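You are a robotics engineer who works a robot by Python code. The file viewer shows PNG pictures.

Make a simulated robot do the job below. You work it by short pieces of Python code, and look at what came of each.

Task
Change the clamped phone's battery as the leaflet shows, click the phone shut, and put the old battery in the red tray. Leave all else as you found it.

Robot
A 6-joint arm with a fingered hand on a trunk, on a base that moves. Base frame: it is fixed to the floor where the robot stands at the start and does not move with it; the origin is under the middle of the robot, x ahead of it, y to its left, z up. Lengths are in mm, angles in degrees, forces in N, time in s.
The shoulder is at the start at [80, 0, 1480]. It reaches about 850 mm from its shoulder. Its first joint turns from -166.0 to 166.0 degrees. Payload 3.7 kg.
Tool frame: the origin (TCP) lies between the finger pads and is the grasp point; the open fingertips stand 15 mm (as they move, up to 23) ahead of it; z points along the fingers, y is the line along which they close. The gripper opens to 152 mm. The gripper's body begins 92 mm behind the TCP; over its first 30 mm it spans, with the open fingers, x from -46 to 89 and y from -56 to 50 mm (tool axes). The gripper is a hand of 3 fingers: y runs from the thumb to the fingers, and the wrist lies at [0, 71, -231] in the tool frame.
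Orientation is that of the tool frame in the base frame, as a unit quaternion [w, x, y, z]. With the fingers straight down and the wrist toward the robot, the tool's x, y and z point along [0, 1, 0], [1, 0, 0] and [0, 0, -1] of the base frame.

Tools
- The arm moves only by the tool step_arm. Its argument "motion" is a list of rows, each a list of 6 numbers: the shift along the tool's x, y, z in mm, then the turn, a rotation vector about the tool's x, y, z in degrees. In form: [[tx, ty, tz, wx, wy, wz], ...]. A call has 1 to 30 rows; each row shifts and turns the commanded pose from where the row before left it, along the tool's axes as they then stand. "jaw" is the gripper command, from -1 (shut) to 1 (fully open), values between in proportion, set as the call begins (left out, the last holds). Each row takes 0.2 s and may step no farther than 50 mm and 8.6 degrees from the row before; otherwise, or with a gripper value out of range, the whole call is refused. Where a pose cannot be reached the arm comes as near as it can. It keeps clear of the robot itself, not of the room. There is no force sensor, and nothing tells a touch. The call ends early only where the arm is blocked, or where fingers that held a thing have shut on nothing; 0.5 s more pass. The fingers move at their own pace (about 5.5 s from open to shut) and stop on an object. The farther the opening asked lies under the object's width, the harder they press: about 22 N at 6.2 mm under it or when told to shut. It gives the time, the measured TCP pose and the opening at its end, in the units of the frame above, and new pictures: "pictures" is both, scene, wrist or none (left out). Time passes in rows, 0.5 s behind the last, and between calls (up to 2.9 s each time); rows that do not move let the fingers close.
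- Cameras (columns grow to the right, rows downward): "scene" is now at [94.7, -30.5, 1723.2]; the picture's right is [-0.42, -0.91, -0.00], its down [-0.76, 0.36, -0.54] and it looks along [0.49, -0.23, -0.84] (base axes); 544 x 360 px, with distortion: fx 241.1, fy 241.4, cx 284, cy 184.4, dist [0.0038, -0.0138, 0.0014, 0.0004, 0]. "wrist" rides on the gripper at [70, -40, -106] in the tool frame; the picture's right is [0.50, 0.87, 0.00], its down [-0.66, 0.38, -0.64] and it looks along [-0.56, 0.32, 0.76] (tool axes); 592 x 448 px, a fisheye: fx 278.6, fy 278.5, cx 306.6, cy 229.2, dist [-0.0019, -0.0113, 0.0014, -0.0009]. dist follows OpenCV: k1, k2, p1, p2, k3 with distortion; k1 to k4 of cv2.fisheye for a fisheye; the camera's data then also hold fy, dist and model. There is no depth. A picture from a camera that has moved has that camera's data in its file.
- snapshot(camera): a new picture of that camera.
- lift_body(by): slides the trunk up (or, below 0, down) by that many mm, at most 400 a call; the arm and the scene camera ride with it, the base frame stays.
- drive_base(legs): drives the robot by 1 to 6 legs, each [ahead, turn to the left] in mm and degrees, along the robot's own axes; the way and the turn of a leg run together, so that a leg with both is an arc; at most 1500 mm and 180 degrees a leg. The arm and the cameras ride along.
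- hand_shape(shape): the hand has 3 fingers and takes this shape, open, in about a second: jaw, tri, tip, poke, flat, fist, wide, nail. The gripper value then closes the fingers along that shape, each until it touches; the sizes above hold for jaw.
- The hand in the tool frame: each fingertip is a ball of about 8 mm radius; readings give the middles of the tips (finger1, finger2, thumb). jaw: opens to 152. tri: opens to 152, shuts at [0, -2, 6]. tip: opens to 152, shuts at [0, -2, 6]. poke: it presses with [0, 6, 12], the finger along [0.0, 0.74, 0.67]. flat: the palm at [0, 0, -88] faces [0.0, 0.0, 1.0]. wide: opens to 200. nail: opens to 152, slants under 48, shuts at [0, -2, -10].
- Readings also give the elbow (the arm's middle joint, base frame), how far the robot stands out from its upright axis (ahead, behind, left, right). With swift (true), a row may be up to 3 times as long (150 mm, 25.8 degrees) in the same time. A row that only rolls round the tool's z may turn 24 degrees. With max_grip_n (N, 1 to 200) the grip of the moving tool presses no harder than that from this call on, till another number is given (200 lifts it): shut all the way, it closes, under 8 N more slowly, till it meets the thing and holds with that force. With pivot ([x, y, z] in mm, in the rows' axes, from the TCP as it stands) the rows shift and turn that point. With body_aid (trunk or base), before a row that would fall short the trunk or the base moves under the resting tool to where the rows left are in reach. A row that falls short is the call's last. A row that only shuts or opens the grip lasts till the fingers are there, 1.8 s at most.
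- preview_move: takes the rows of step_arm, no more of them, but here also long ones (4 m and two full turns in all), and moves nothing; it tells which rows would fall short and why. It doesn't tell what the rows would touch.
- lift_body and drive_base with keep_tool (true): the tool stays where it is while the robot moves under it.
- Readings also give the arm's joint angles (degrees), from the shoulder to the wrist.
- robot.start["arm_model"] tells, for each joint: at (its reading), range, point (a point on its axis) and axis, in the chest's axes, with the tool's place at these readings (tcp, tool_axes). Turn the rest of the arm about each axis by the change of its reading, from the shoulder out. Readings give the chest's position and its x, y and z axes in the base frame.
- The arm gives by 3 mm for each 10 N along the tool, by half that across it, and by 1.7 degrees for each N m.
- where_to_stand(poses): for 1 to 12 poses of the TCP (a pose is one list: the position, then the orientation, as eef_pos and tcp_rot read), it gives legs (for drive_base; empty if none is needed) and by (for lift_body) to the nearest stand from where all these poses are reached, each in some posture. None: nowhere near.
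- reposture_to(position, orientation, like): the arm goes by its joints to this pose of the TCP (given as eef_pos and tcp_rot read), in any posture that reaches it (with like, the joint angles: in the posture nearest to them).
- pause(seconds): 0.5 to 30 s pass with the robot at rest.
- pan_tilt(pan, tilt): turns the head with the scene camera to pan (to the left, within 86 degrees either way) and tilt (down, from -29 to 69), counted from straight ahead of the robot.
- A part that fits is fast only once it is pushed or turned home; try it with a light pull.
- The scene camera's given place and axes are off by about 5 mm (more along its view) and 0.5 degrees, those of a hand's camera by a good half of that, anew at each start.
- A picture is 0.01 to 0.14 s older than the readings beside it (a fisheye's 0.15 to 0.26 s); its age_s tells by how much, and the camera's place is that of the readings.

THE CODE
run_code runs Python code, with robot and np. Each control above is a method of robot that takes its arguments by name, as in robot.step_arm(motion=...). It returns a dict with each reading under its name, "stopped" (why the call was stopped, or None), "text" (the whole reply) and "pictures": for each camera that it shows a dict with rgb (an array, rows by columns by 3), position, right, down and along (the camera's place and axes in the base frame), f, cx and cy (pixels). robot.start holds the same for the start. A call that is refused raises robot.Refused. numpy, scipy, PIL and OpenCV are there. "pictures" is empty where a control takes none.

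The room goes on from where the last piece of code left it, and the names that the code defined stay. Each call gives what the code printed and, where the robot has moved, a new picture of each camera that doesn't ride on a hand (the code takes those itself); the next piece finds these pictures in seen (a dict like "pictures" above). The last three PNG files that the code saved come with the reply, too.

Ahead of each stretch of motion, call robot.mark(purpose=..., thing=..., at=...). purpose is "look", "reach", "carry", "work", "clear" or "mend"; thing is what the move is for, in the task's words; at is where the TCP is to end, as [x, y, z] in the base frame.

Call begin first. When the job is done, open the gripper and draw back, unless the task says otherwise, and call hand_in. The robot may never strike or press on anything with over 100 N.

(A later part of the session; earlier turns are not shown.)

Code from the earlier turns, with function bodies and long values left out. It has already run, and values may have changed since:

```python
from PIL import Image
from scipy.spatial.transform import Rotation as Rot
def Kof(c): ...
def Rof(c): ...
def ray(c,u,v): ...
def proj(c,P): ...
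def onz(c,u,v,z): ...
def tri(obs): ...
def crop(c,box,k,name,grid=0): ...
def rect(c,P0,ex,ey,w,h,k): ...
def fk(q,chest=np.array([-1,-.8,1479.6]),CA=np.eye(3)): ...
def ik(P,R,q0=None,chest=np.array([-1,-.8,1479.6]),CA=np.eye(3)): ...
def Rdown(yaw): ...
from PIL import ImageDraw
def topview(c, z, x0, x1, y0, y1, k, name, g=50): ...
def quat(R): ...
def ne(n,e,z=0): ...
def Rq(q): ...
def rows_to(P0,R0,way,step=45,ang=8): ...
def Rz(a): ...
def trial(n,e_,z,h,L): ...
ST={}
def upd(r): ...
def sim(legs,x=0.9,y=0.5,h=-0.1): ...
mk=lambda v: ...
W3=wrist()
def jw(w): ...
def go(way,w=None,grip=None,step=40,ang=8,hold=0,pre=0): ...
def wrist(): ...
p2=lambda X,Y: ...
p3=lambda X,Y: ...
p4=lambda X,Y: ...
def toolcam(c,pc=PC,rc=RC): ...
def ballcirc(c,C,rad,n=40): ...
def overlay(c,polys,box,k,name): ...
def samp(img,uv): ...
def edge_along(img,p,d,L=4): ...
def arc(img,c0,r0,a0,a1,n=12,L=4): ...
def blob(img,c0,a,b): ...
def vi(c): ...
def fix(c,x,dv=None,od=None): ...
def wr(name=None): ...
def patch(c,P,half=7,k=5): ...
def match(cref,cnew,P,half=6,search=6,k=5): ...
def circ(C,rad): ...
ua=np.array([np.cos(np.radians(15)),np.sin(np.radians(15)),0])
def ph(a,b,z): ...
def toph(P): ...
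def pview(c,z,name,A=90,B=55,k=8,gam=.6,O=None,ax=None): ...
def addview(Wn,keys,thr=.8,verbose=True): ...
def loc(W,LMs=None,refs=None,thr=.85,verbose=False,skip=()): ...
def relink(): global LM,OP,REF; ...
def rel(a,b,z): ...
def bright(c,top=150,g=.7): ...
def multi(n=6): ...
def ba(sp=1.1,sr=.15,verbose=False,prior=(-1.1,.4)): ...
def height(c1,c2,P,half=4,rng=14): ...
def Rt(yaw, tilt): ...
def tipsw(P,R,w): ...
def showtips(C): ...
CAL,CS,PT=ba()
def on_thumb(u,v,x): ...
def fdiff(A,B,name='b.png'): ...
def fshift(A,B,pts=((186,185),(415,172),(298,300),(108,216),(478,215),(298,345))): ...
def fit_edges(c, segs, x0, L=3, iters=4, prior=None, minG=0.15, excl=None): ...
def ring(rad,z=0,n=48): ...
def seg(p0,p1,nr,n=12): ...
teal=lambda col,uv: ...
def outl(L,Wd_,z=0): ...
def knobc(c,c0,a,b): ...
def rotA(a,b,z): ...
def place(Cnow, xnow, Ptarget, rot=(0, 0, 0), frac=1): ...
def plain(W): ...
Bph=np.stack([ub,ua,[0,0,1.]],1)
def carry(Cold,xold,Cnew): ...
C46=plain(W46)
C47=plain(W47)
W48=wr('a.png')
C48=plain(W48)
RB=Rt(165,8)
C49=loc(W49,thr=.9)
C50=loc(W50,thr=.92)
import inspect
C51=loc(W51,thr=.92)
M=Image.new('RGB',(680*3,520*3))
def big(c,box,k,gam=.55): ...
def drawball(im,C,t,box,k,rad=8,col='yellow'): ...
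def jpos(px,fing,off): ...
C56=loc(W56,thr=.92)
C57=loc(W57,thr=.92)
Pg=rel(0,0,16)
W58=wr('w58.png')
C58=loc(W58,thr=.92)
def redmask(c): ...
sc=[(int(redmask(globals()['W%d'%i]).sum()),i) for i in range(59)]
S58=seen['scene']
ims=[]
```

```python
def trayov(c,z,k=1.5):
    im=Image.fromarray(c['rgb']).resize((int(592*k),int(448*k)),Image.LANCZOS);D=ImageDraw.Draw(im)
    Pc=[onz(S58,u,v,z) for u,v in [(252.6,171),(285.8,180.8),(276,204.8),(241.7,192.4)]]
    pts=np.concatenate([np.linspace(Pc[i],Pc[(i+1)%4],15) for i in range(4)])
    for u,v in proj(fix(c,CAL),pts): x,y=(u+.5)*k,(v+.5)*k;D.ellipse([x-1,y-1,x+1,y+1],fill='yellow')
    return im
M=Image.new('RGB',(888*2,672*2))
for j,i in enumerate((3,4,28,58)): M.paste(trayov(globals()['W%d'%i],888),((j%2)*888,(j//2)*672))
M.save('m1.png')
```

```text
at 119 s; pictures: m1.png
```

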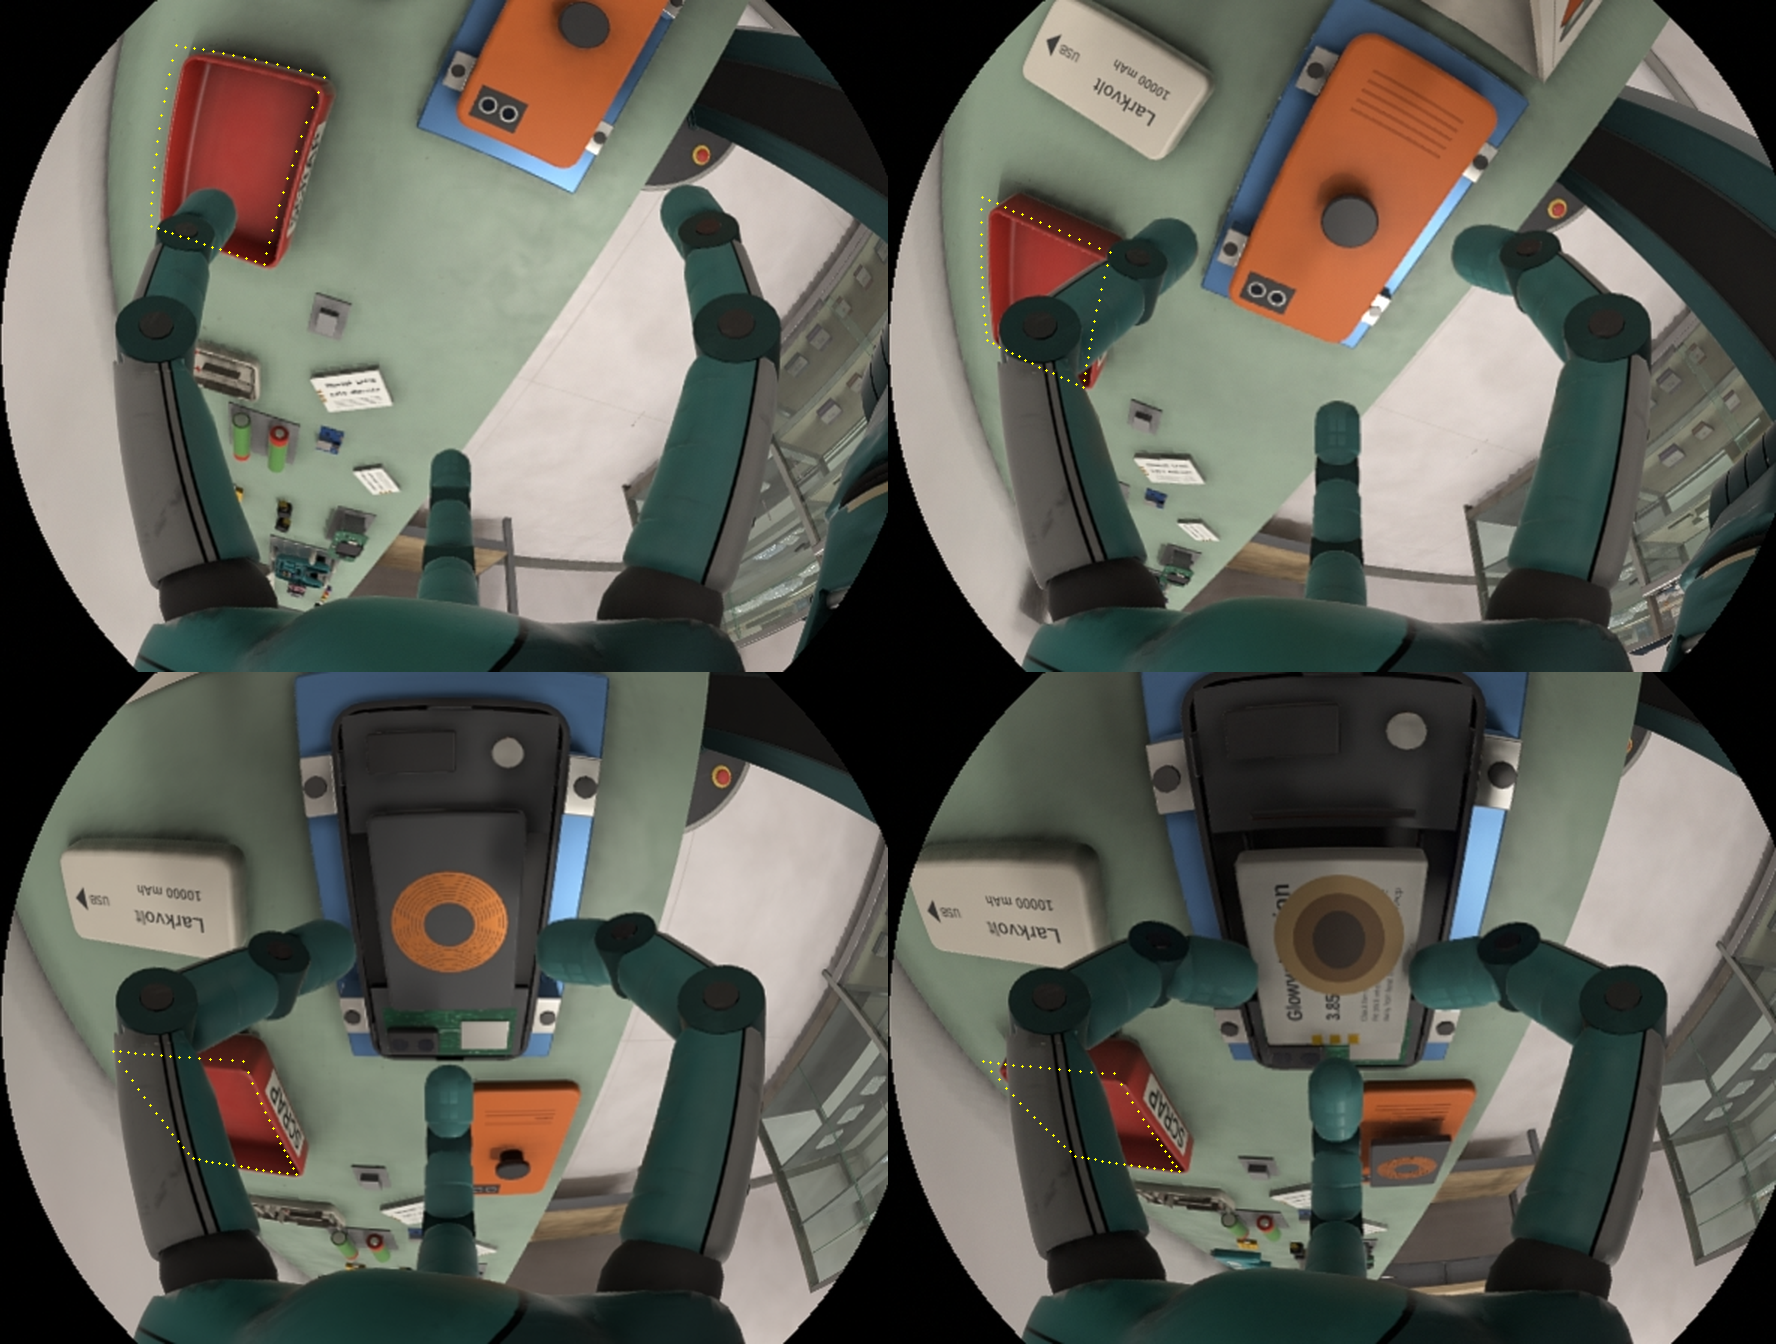

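```python
def jp(u,v,fing,off): return jpos(((u+.5-150)*5,(v+.5-140)*5),fing,off)
print(jp(489.5,215,0,12),jp(107,216,2,12))
# tray fit from the wrist pictures
c3=fix(W3,CAL)
for z in (884,888,892):
    print(z,[toph(onz(c3,x/1.5-.5,y/1.5-.5,z))[:2] for x,y in [(185,50),(330,83),(274,268),(160,226)]], toph(onz(C58,(1188-888)/1.5-.5,(1172-672)/1.5-.5,z))[:2], toph(onz(C58,(1124-888)/1.5-.5,(1078-672)/1.5-.5,z))[:2])
CH=np.array(ST['r']['chest position']);CA=Rz(57.7)
for yaw in (105,115,125,135,165,192,205):
    print(yaw,ik(ph(-150,165,875),Rt(yaw,8),ST['r']['joint angles'],CH,CA))
print([ (j['range']) for j in robot.start['arm_model']['joints']] if 'joints' in robot.start['arm_model'] else robot.start['arm_model']['range'])
crop(W3,(90,20,240,190),7,'m1.png',10)
```

```text
[ 68.1 -53.9] [ 67.4 -53.6]
884 [array([-79.3, 212.5]), array([-82.2, 109.2]), array([-215.2,  116. ]), array([-209.7,  215.8])] [-222.5  120.5] [-89.  112.9]
888 [array([-78.8, 209.7]), array([-81.5, 108.2]), array([-212.3,  114.9]), array([-207.,  213.])] [-211.4  116. ] [-82.8 108.6]
892 [array([-78.2, 207. ]), array([-80.9, 107.2]), array([-209.5,  113.7]), array([-204.2,  210.2])] [-200.3  111.4] [-76.6 104.4]
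105 (array([  11.1,   36.3,    0. ,   56.2,  -34.8, -105.2,  -61.5]), np.float64(8.762174611684907e-10))
115 (array([  11.2,   33.8,    0. ,   60.9,  -36.4, -101.1,  -71.2]), np.float64(2.695322248038902e-12))
125 (array([ 11.4,  31.5,   0. ,  65. , -36.8, -96.5, -80.6]), np.float64(1.9379580540044994e-13))
135 (array([ 11.9,  29.5,   0. ,  68.7, -36.1, -91.6, -89.9]), np.float64(1.9260362423113398e-13))
165 (array([  14.6,   24.9,    0. ,   76.4,  -27.4,  -77. , -119. ]), np.float64(2.570775774059915e-11))
192 (array([  18.2,   23.5,    0. ,   78.8,  -11.6,  -67.6, -149. ]), np.float64(1.4296014400633349e-12))
205 (array([  20.1,   23.8,    0. ,   78.3,   -2.3,  -65.6, -164.6]), np.float64(2.1957430244228903e-12))
[[-164.0, 164.0], [-66.0, 124.0], [0.0, 0.0], [2.0, 147.0], [-164.0, 164.0], [-115.0, 55.0], [-172.0, 172.0]]
at 119 s; pictures: m1.png
```

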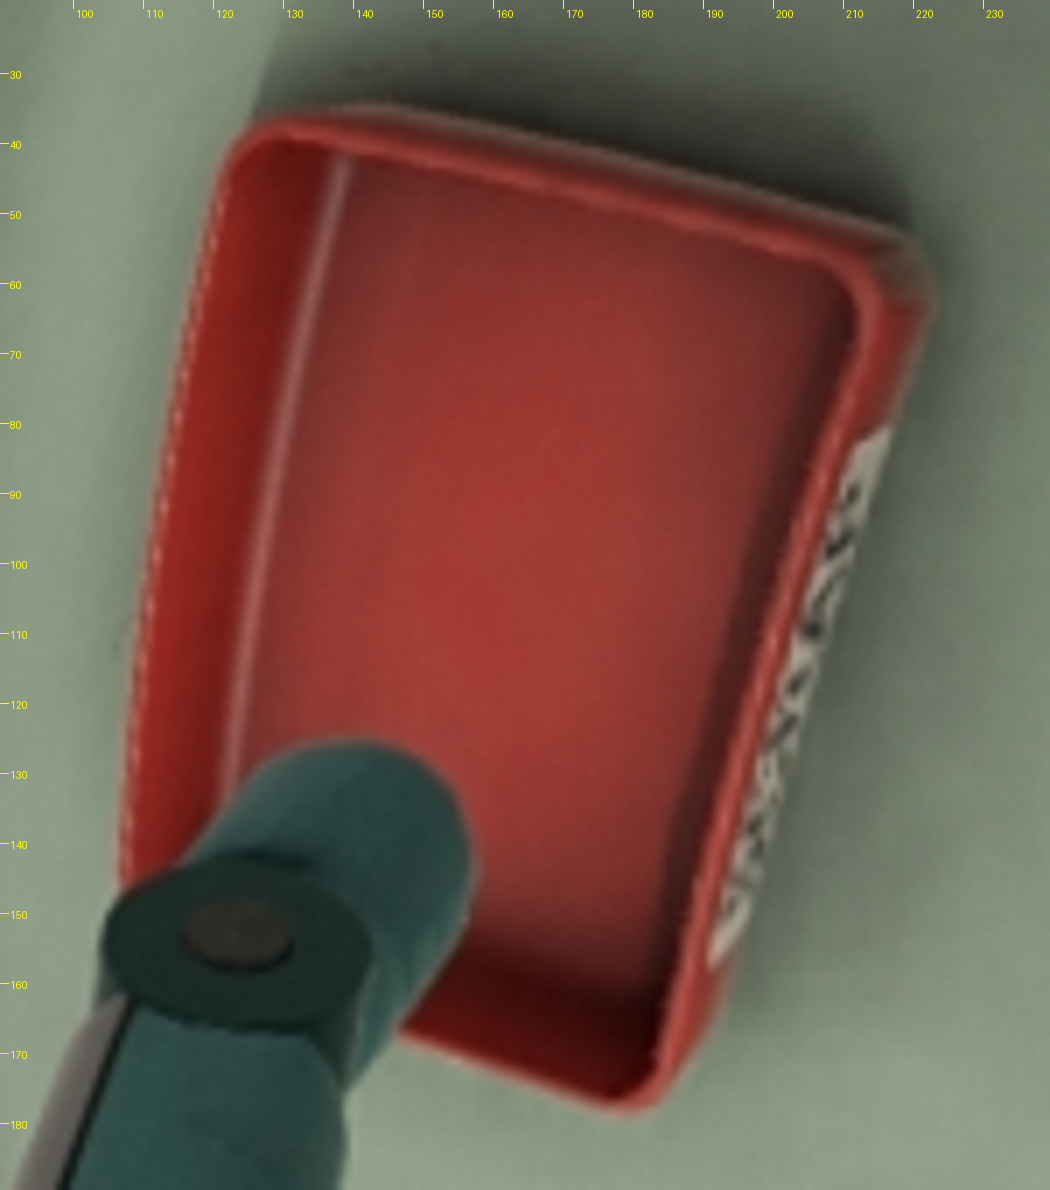

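```python
cs_=np.array([toph(onz(c3,u,v,888))[:2] for u,v in [(123,36.8),(215.5,57),(181.5,179)]]);print(cs_,toph(onz(c3,107.5,140,888)))
TC=(cs_[0]+cs_[2])/2;e=cs_[1]-cs_[2];TL=np.linalg.norm(e);TA=np.degrees(np.arctan2(e[1],e[0]));TW=np.linalg.norm(cs_[0]-cs_[1]);print(TC,TL,TW,TA)
# battery model
g=[.33,.33,.33]
def BM(L=67.6,Wd=46.2): 
    return [(*seg([14,Wd/2,0],[31,Wd/2,0],[0,1,0]),g,-1),(*seg([14,-Wd/2,0],[31,-Wd/2,0],[0,-1,0]),g,-1),(*seg([-31,Wd/2,0],[-16,Wd/2,0],[0,1,0]),g,-1),(*seg([-31,-Wd/2,0],[-16,-Wd/2,0],[0,-1,0]),g,-1),
     (*seg([L/2,-19,0],[L/2,19,0],[1,0,0],20),g,-1),(*seg([-L/2,11,0],[-L/2,20,0],[-1,0,0],8),g,-1),(*seg([-L/2,-11,0],[-L/2,-20,0],[-1,0,0],8),g,-1)]
for c in (C49,C50,C51,C56,C57): xb,Wf,U=fit_edges(c,BM(),[0,0,886.8,0,0,0],excl=teal,L=1.6)
x58,Wf,U=fit_edges(C58,BM(),carry(C57,xb,C58),excl=teal,L=1.6)
overlay(C58,[proj(C58,Wf(x58,outl(67.6,46.2))),proj(C58,Wf(x58,outl(67.6,46.2,-7)))],(200,90,400,270),6,'m1.png')
```

```text
[[ -82.6  208.4]
 [ -84.3  111. ]
 [-213.6  115.5]] [-194.   211.4  888. ]
[-148.1  161.9] 129.39257901811993 97.45045822201757 -1.9812873780840299
   fit [  0.41   0.59 887.43  -0.03  -0.75  -0.22] n 84 med px 0.1038895948664454
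   fit [ -0.63   0.42 886.16  -0.28  -0.16  -0.22] n 84 med px 0.1050263653250209
   fit [ -0.62   0.42 886.16  -0.31  -0.14  -0.22] n 84 med px 0.10556985565724575
   fit [ -0.53  -0.19 886.11  -0.3   -0.23  -0.1 ] n 84 med px 0.060596196015347194
   fit [ -0.64   0.45 886.74   1.    -0.21  -0.33] n 84 med px 0.12267727118052285
   fit [ -0.68   0.18 903.19  -0.12   1.19   0.01] n 77 med px 0.11822044908389055
at 119 s; pictures: m1.png
```

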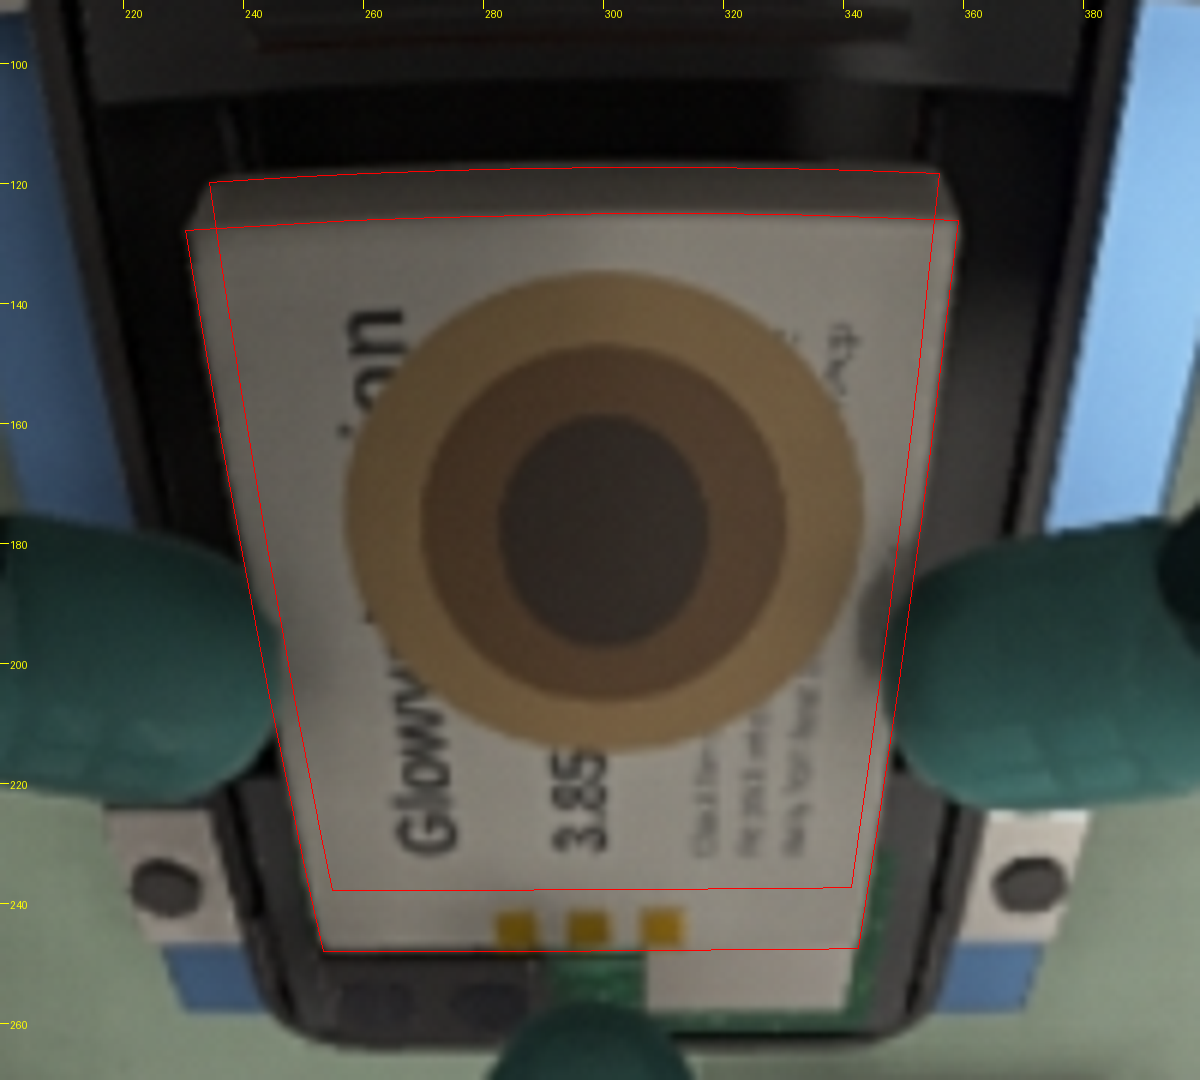

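```python
from scipy.optimize import minimize
FD=[np.array([np.cos(np.radians(a)),np.sin(np.radians(a)),0]) for a in (30,150,270)]
def fing_pts(states):
    out=[]
    for d,(t,j,m) in states:
        for s in np.linspace(0,1,7): p=np.array(t)*(1-s)+np.array(j)*s;out.append(np.r_[d*p[0]+[0,0,p[1]],8.5+1.5*s])
        for s in np.linspace(0,1,7)[1:]: p=np.array(j)*(1-s)+np.array(m)*s;out.append(np.r_[d*p[0]+[0,0,p[1]],10+2*s])
    return np.array(out)
stC=((34,-8),(54,-21.5),(68,-54));stO=((39,-1),(56,-19),(70,-52))
FP=fing_pts([(FD[0],stC),(FD[2],stC)]+[(d,stO) for d in FD])
BT=(np.array([Wf(x58,np.array([[sa*33.8,sb*23.1,-7.8]]))[0] for sa in (1,-1) for sb in (1,-1)])-C58['P'])@C58['R']
Bt=Bph@Rz(TA);Ot=ph(TC[0],TC[1],0)
def trclear(P,R):
    p=(P+FP[:,:3]@R.T-Ot)@Bt
    din=np.minimum(TL/2-1.2-np.abs(p[:,0]),TW/2-1.2-np.abs(p[:,1]));dz=p[:,2]-888
    d=np.where(dz<0,din,np.where(din>0,np.hypot(din,dz),dz))-FP[:,3]
    b=(P+BT@R.T-Ot)@Bt
    return d,p[:,2]-FP[:,3]-862.5,np.minimum(TL/2-1.2-np.abs(b[:,0]),TW/2-1.2-np.abs(b[:,1])),b[:,2]-862.5
def pose(x,yaw): return ph(*x[:3]),rotA(x[3],x[4],0)@Rt(yaw,8)
for yaw in (95,105,115,125,135,150,165,195,210):
    def con(x):
        d,f,bs,bz=trclear(*pose(x,yaw));return np.r_[d-2,f,bs-3,bz-.5,100-x[3]**2-x[4]**2]
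    s=minimize(lambda x:trclear(*pose(x,yaw))[3].mean()+.005*(x[3]**2+x[4]**2),[-150,165,895,0,0],constraints={'type':'ineq','fun':con},method='SLSQP')
    print(yaw,s.success,s.x,trclear(*pose(s.x,yaw))[3],ik(*pose(s.x,yaw),ST['r']['joint angles'],CH,CA)[0])
```

```text
95 True [-151.1  180.8  885.5    9.4    3.5] [ 9.4  9.1 22.5 22.3] [  11.3   32.8    0.    64.4  -33.5 -106.3  -50.1]
105 True [-153.2  176.7  885.4    7.9    6.1] [ 8.9  9.6 21.9 22.7] [  12.1   30.     0.    69.7  -33.3 -102.4  -60.6]
115 True [-158.7  171.1  882.5   -2.3    9.7] [ 7.6 14.4 14.4 21.2] [  15.3   33.3    0.    64.8  -26.9 -100.   -74.1]
125 True [-163.1  174.   880.1   -4.9    8.7] [ 5.9 13.  11.5 18.6] [ 15.5  34.6   0.   62.  -26.6 -95.  -83.1]
135 True [-149.8  170.7  880.8   -7.9   -6.1] [20.2 22.9 10.8 13.5] [ 11.7  39.8   0.   50.8 -37.3 -93.6 -91.2]
150 True [-150.1  163.4  886.1   -7.    -7.2] [24.6 28.1 15.8 19.3] [  11.6   34.7    0.    61.9  -35.7  -89.8 -106.7]
165 True [-150.1  160.9  887.4   -0.6   -8.3] [27.3 27.4 19.  19. ] [  10.7   28.     0.    73.4  -34.9  -82.3 -119.4]
195 True [-150.4  153.7  878.9   10.    -0.8] [20.2 13.2 14.9  8. ] [  15.1   15.6    0.    89.3  -17.1  -61.6 -148.5]
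210 True [-159.3  153.   882.5    2.9    9.6] [14.8  7.3 21.7 14.2] [  23.3   18.3    0.    86.    10.3  -61.7 -171.9]
at 119 s; pictures: none, as the robot has not moved
```

```python
Pt_,Rt_=pose([-163,173,880,-4.9,8.7],125)
robot.mark(purpose='carry',thing='the old battery',at=[float(v) for v in Pt_])
Rm=(Rot.from_rotvec(Rot.from_matrix(Rt_@RB.T).as_rotvec()*.1).as_matrix())@RB
go([(ph(-24,8,918),Rm,14),(ph(-155,163,922),Rt_,26),(Pt_+[0,0,22],Rt_,14)],hold=1)
W59=wr('w59.png');C59=plain(W59);x59,Wf,U=fit_edges(C59,BM(),carry(C58,x58,C59),excl=teal,L=1.6);print(carry(C58,x58,C59))
def trayline(z,d=0): return Ot+(Bt@outl(TL-d,TW-d,z).T).T
overlay(C59,[proj(C59,trayline(888)),proj(C59,trayline(862.5,3))],(100,20,500,340),3,'m1.png')
```

```text
t 122.2 P [746.5   2.9 903.4] yaw 124.9 tilt [-4.  14.4] w 46.8 q [15.6, 34.7, 0.0, 66.7, -26.4, -99.6, -85.3] chest [319.3, -393.4, 1385.6] stop None
   err [-0.3  1.   1.4] [ 0.1  0.5 -0. ] tips [[28.2, 17.5, -8.6], [-21.3, 11.7, -13.2], [-0.7, -34.6, -7.9]]
    ["joints allow a turn about the tool's z of: [80.0, -80.0]"]
   cam-derived TCP [747.4   4.2 901.4] yaw 124.97 tilt [-4.1 14.4]
   fit [-150.83  163.21  903.62   -6.1     7.3   -39.83] n 78 med px 0.21792979498974574
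[-150.8  163.7  903.7   -7.5    7.8  -40. ]
at 122 s; pictures: scene, w59.png, m1.png
```

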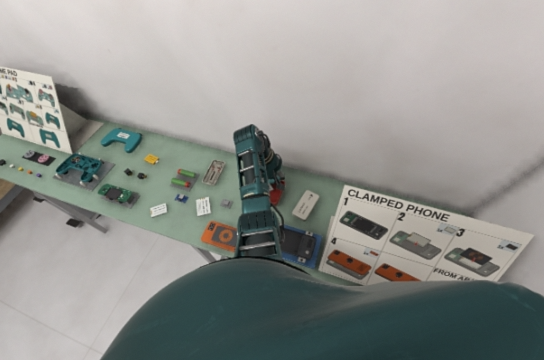

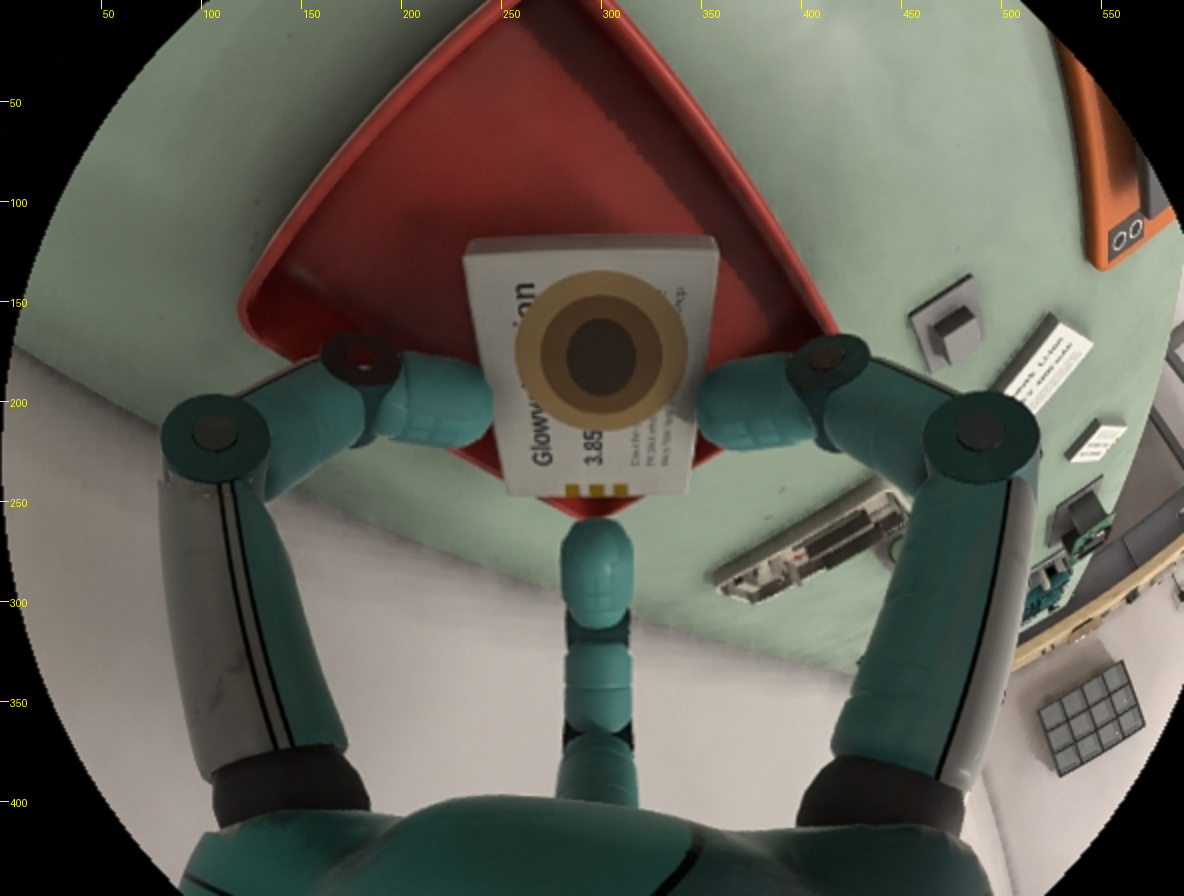

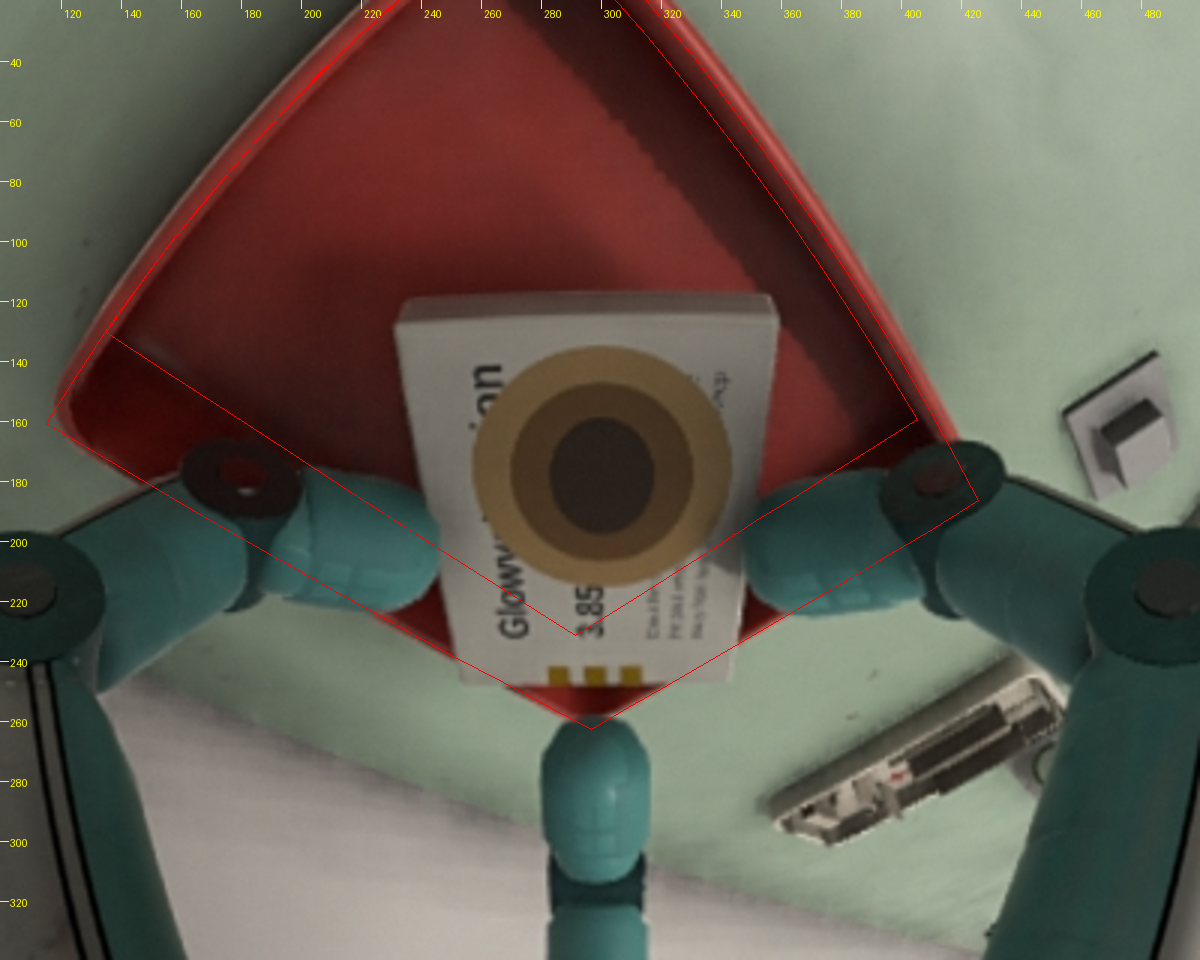

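```python
go([(Pt_+[0,0,-1.5]-1.0*ua,Rt_,8)],hold=1)
W60=wr('w60.png')
robot.mark(purpose='clear',thing='the old battery',at=[float(v) for v in Pt_+[0,0,45]])
go([],w=58,hold=1)
W61=wr('w61.png')
NB=np.array([567,130,867.5]);d46=np.array([np.cos(np.radians(46)),np.sin(np.radians(46)),0])
for z in (864,880,900,920):
    print(z,ik(np.r_[(NB-17.5*d46)[:2],z],Rt(106,8),ST['r']['joint angles'],CH,CA))
```

```text
t 123.4 P [745.9   4.6 879.4] yaw 124.9 tilt [-3.8 14.4] w 46.8 q [15.4, 34.4, 0.0, 62.1, -26.2, -95.3, -82.9] chest [319.4, -393.4, 1385.6] stop None
   err [0.  3.  0.9] [ 0.2  0.4 -0. ] tips [[28.2, 17.5, -8.6], [-21.3, 11.7, -13.2], [-0.7, -34.6, -7.9]]
    ["joints allow a turn about the tool's z of: [60.0, -80.0]"]
   cam-derived TCP [744.8   4.9 879. ] yaw 125.00 tilt [-4.  14.5]
t 124.9 P [744.9   4.8 880.5] yaw 124.7 tilt [-4.1 14.4] w 57.6 q [15.5, 34.6, 0.0, 62.0, -26.1, -95.5, -83.1] chest [319.4, -393.6, 1385.6] stop None
   err [-1.   3.2  2. ] [ 0.2  0.6 -0.1] tips [[32.1, 19.2, -3.5], [-31.0, 17.4, -4.5], [0.1, -38.1, -3.1]]
    ["joints allow a turn about the tool's z of: [60.0, -80.0]"]
   cam-derived TCP [746.4   3.5 880.2] yaw 124.96 tilt [-4.2 14.5]
864 (array([ -15.1,   41.5,    0. ,   43.8,  -25.6, -111.9,  -34.7]), np.float64(4.35163636204893e-12))
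880 (array([ -15.1,   40.7,    0. ,   49. ,  -26.5, -115.8,  -36.8]), np.float64(8.294142660818111e-13))
900 (array([ -15.1,   40.2,    0. ,   54.4,  -27.7, -120.2,  -39.3]), np.float64(3.13379155204322e-13))
920 (array([ -15.1,   40.1,    0. ,   58.9,  -29. , -124. ,  -41.8]), np.float64(2.493856217253736e-13))
at 125 s; pictures: scene, w60.png, w61.png
```

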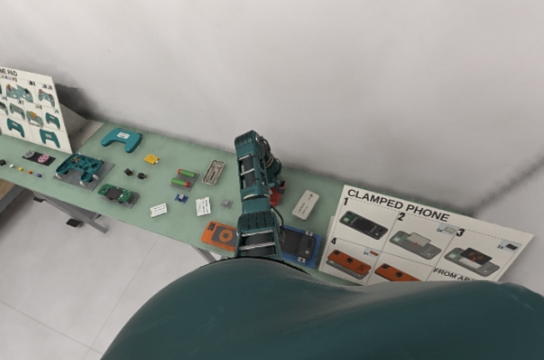

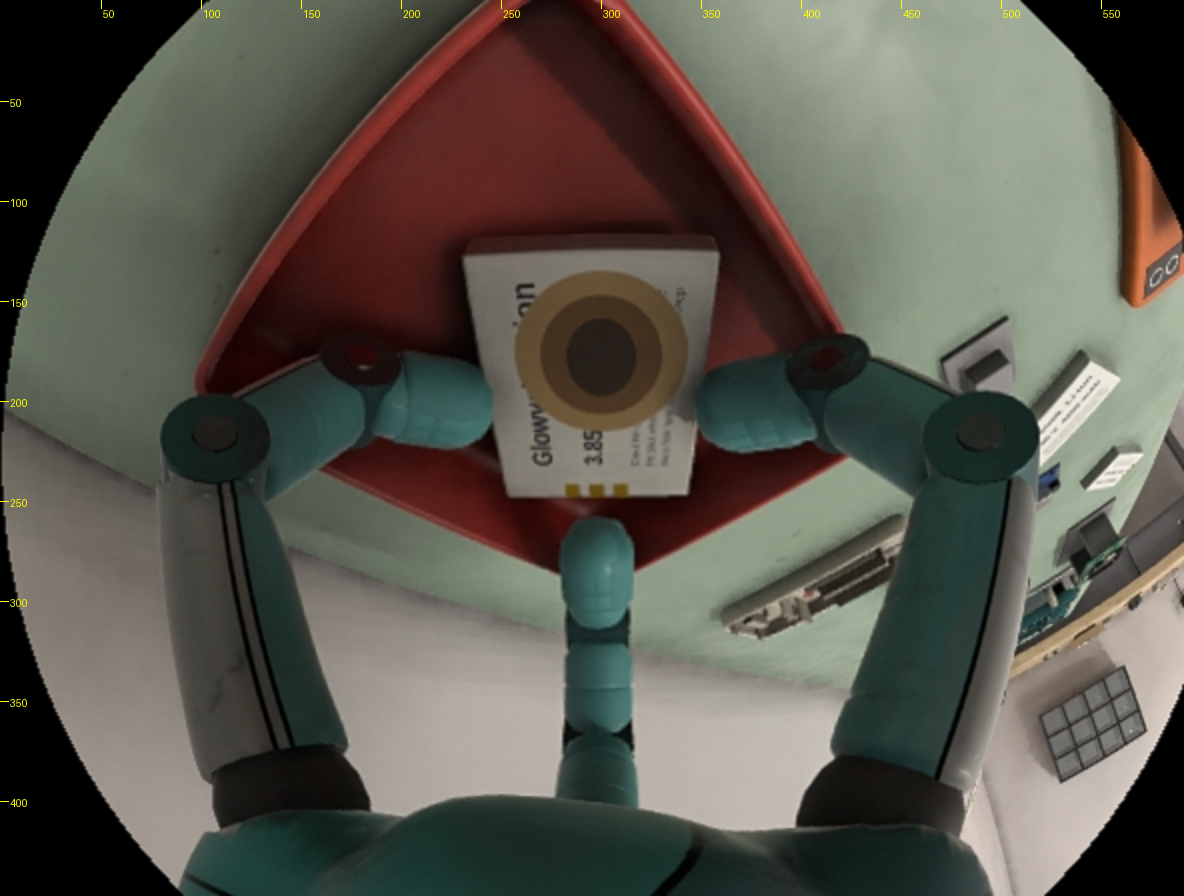

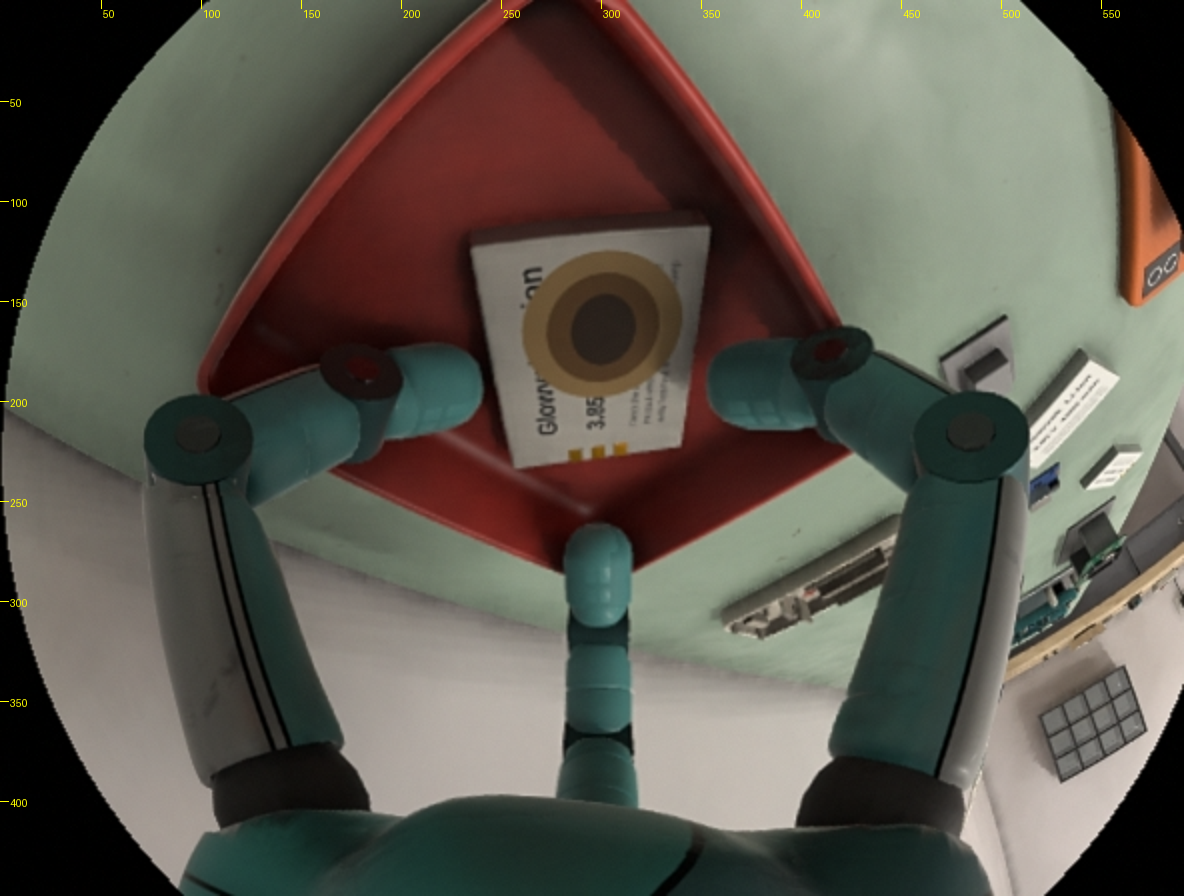

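```python
def BMn(L=67.6,Wd=46.2,gap=False):
    s=[(*seg([-31,sg*Wd/2,0],[31,sg*Wd/2,0],[0,sg,0],30),g,-1) for sg in (1,-1)]
    return s+BM(L,Wd)[4:]
x0=np.r_[toph(NB),0,0,-59]
for nm,c in (('46',C46),('47',C47),('48',C48),('3',c3),('59',C59)):
    try:
        xn,Wf,U=fit_edges(c,BMn(),x0,excl=teal,L=5,iters=6,prior=[20,20,.05,.02,.02,20])
        if nm=='48': x48=xn;overlay(c,[proj(c,Wf(xn,outl(67.6,46.2))),proj(c,Wf(xn,outl(67.6,46.2,-7)))],(140,230,290,340),8,'m1.png')
    except Exception as e: print(nm,e)
for tl in (8,10,12,15):
    for z in (864,885):
        print(tl,z,ik(np.r_[(NB-17.5*d46)[:2],z],Rt(106,tl),ST['r']['joint angles'],CH,CA)[0])
```

```text
fit [-332.91   34.62  867.46    0.     -0.01  -56.57] n 96 med px 0.12983865708610876
   fit [-333.46   35.57  868.69   -0.      0.    -56.76] n 96 med px 0.097193843460019
   fit [-333.14   36.27  867.53    0.      0.01  -56.89] n 96 med px 0.1359323288178252
   fit [-333.61   32.51  867.49   -0.     -0.    -56.53] n 96 med px 0.1395089940648222
   fit [-331.67   33.93  867.49    0.     -0.    -56.5 ] n 64 med px 0.08943752094345347
8 864 [ -15.1   41.5    0.    43.8  -25.6 -111.9  -34.7]
8 885 [ -15.1   40.5    0.    50.5  -26.8 -117.   -37.4]
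10 864 [ -15.5   39.3    0.    48.1  -26.4 -112.4  -34.4]
10 885 [ -15.5   38.6    0.    54.2  -27.5 -117.1  -37.1]
12 864 [ -16.    37.3    0.    51.8  -27.1 -112.6  -34. ]
12 885 [ -16.    36.8    0.    57.5  -28.2 -117.1  -36.6]
15 864 [ -16.6   34.7    0.    56.7  -28.2 -112.4  -33.1]
15 885 [ -16.6   34.3    0.    61.8  -29.3 -116.7  -35.6]
at 125 s; pictures: m1.png
```

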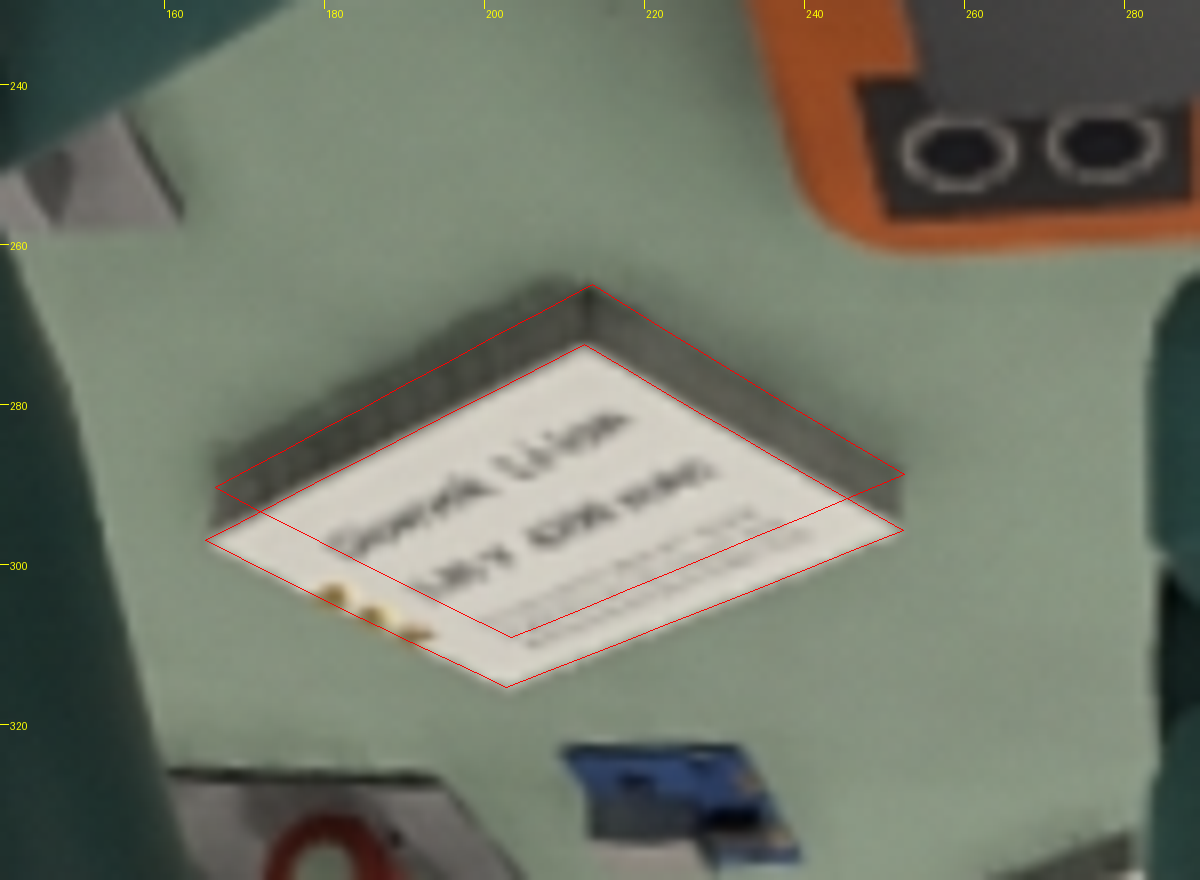

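```python
crop(S58,(140,145,250,230),10,'m1.png',10)
crop(W3,(110,180,290,350),6,'m2.png',10)
crop(W48,(60,230,300,420),5,'m3.png',10)
NB=ph(-333,34.5,867.5);d48=np.array([np.cos(np.radians(48.4)),np.sin(np.radians(48.4)),0]);print(NB)
for z in (864,875,885,900):
    print(z,ik(np.r_[(NB+17.5*d48)[:2],z],Rt(108.4,8),ST['r']['joint angles'],CH,CA))
```

```text
[569.1 130.2 867.5]
864 (array([-13.4,  56. ,   0. ,  13.5, -25.7, -95.4, -31.3]), np.float64(4.696981313342071))
875 (array([-13.4,  57. ,   0. ,  13.5, -25.8, -96.7, -31.8]), np.float64(0.6130879760443425))
885 (array([ -13.4,   52.3,    0. ,   26.3,  -26.4, -104.1,  -35.4]), np.float64(1.1812457030751204e-11))
900 (array([ -13.4,   49.9,    0. ,   34.7,  -27.2, -109.5,  -38.3]), np.float64(2.7035675322704994e-13))
at 125 s; pictures: m1.png, m2.png, m3.png
```

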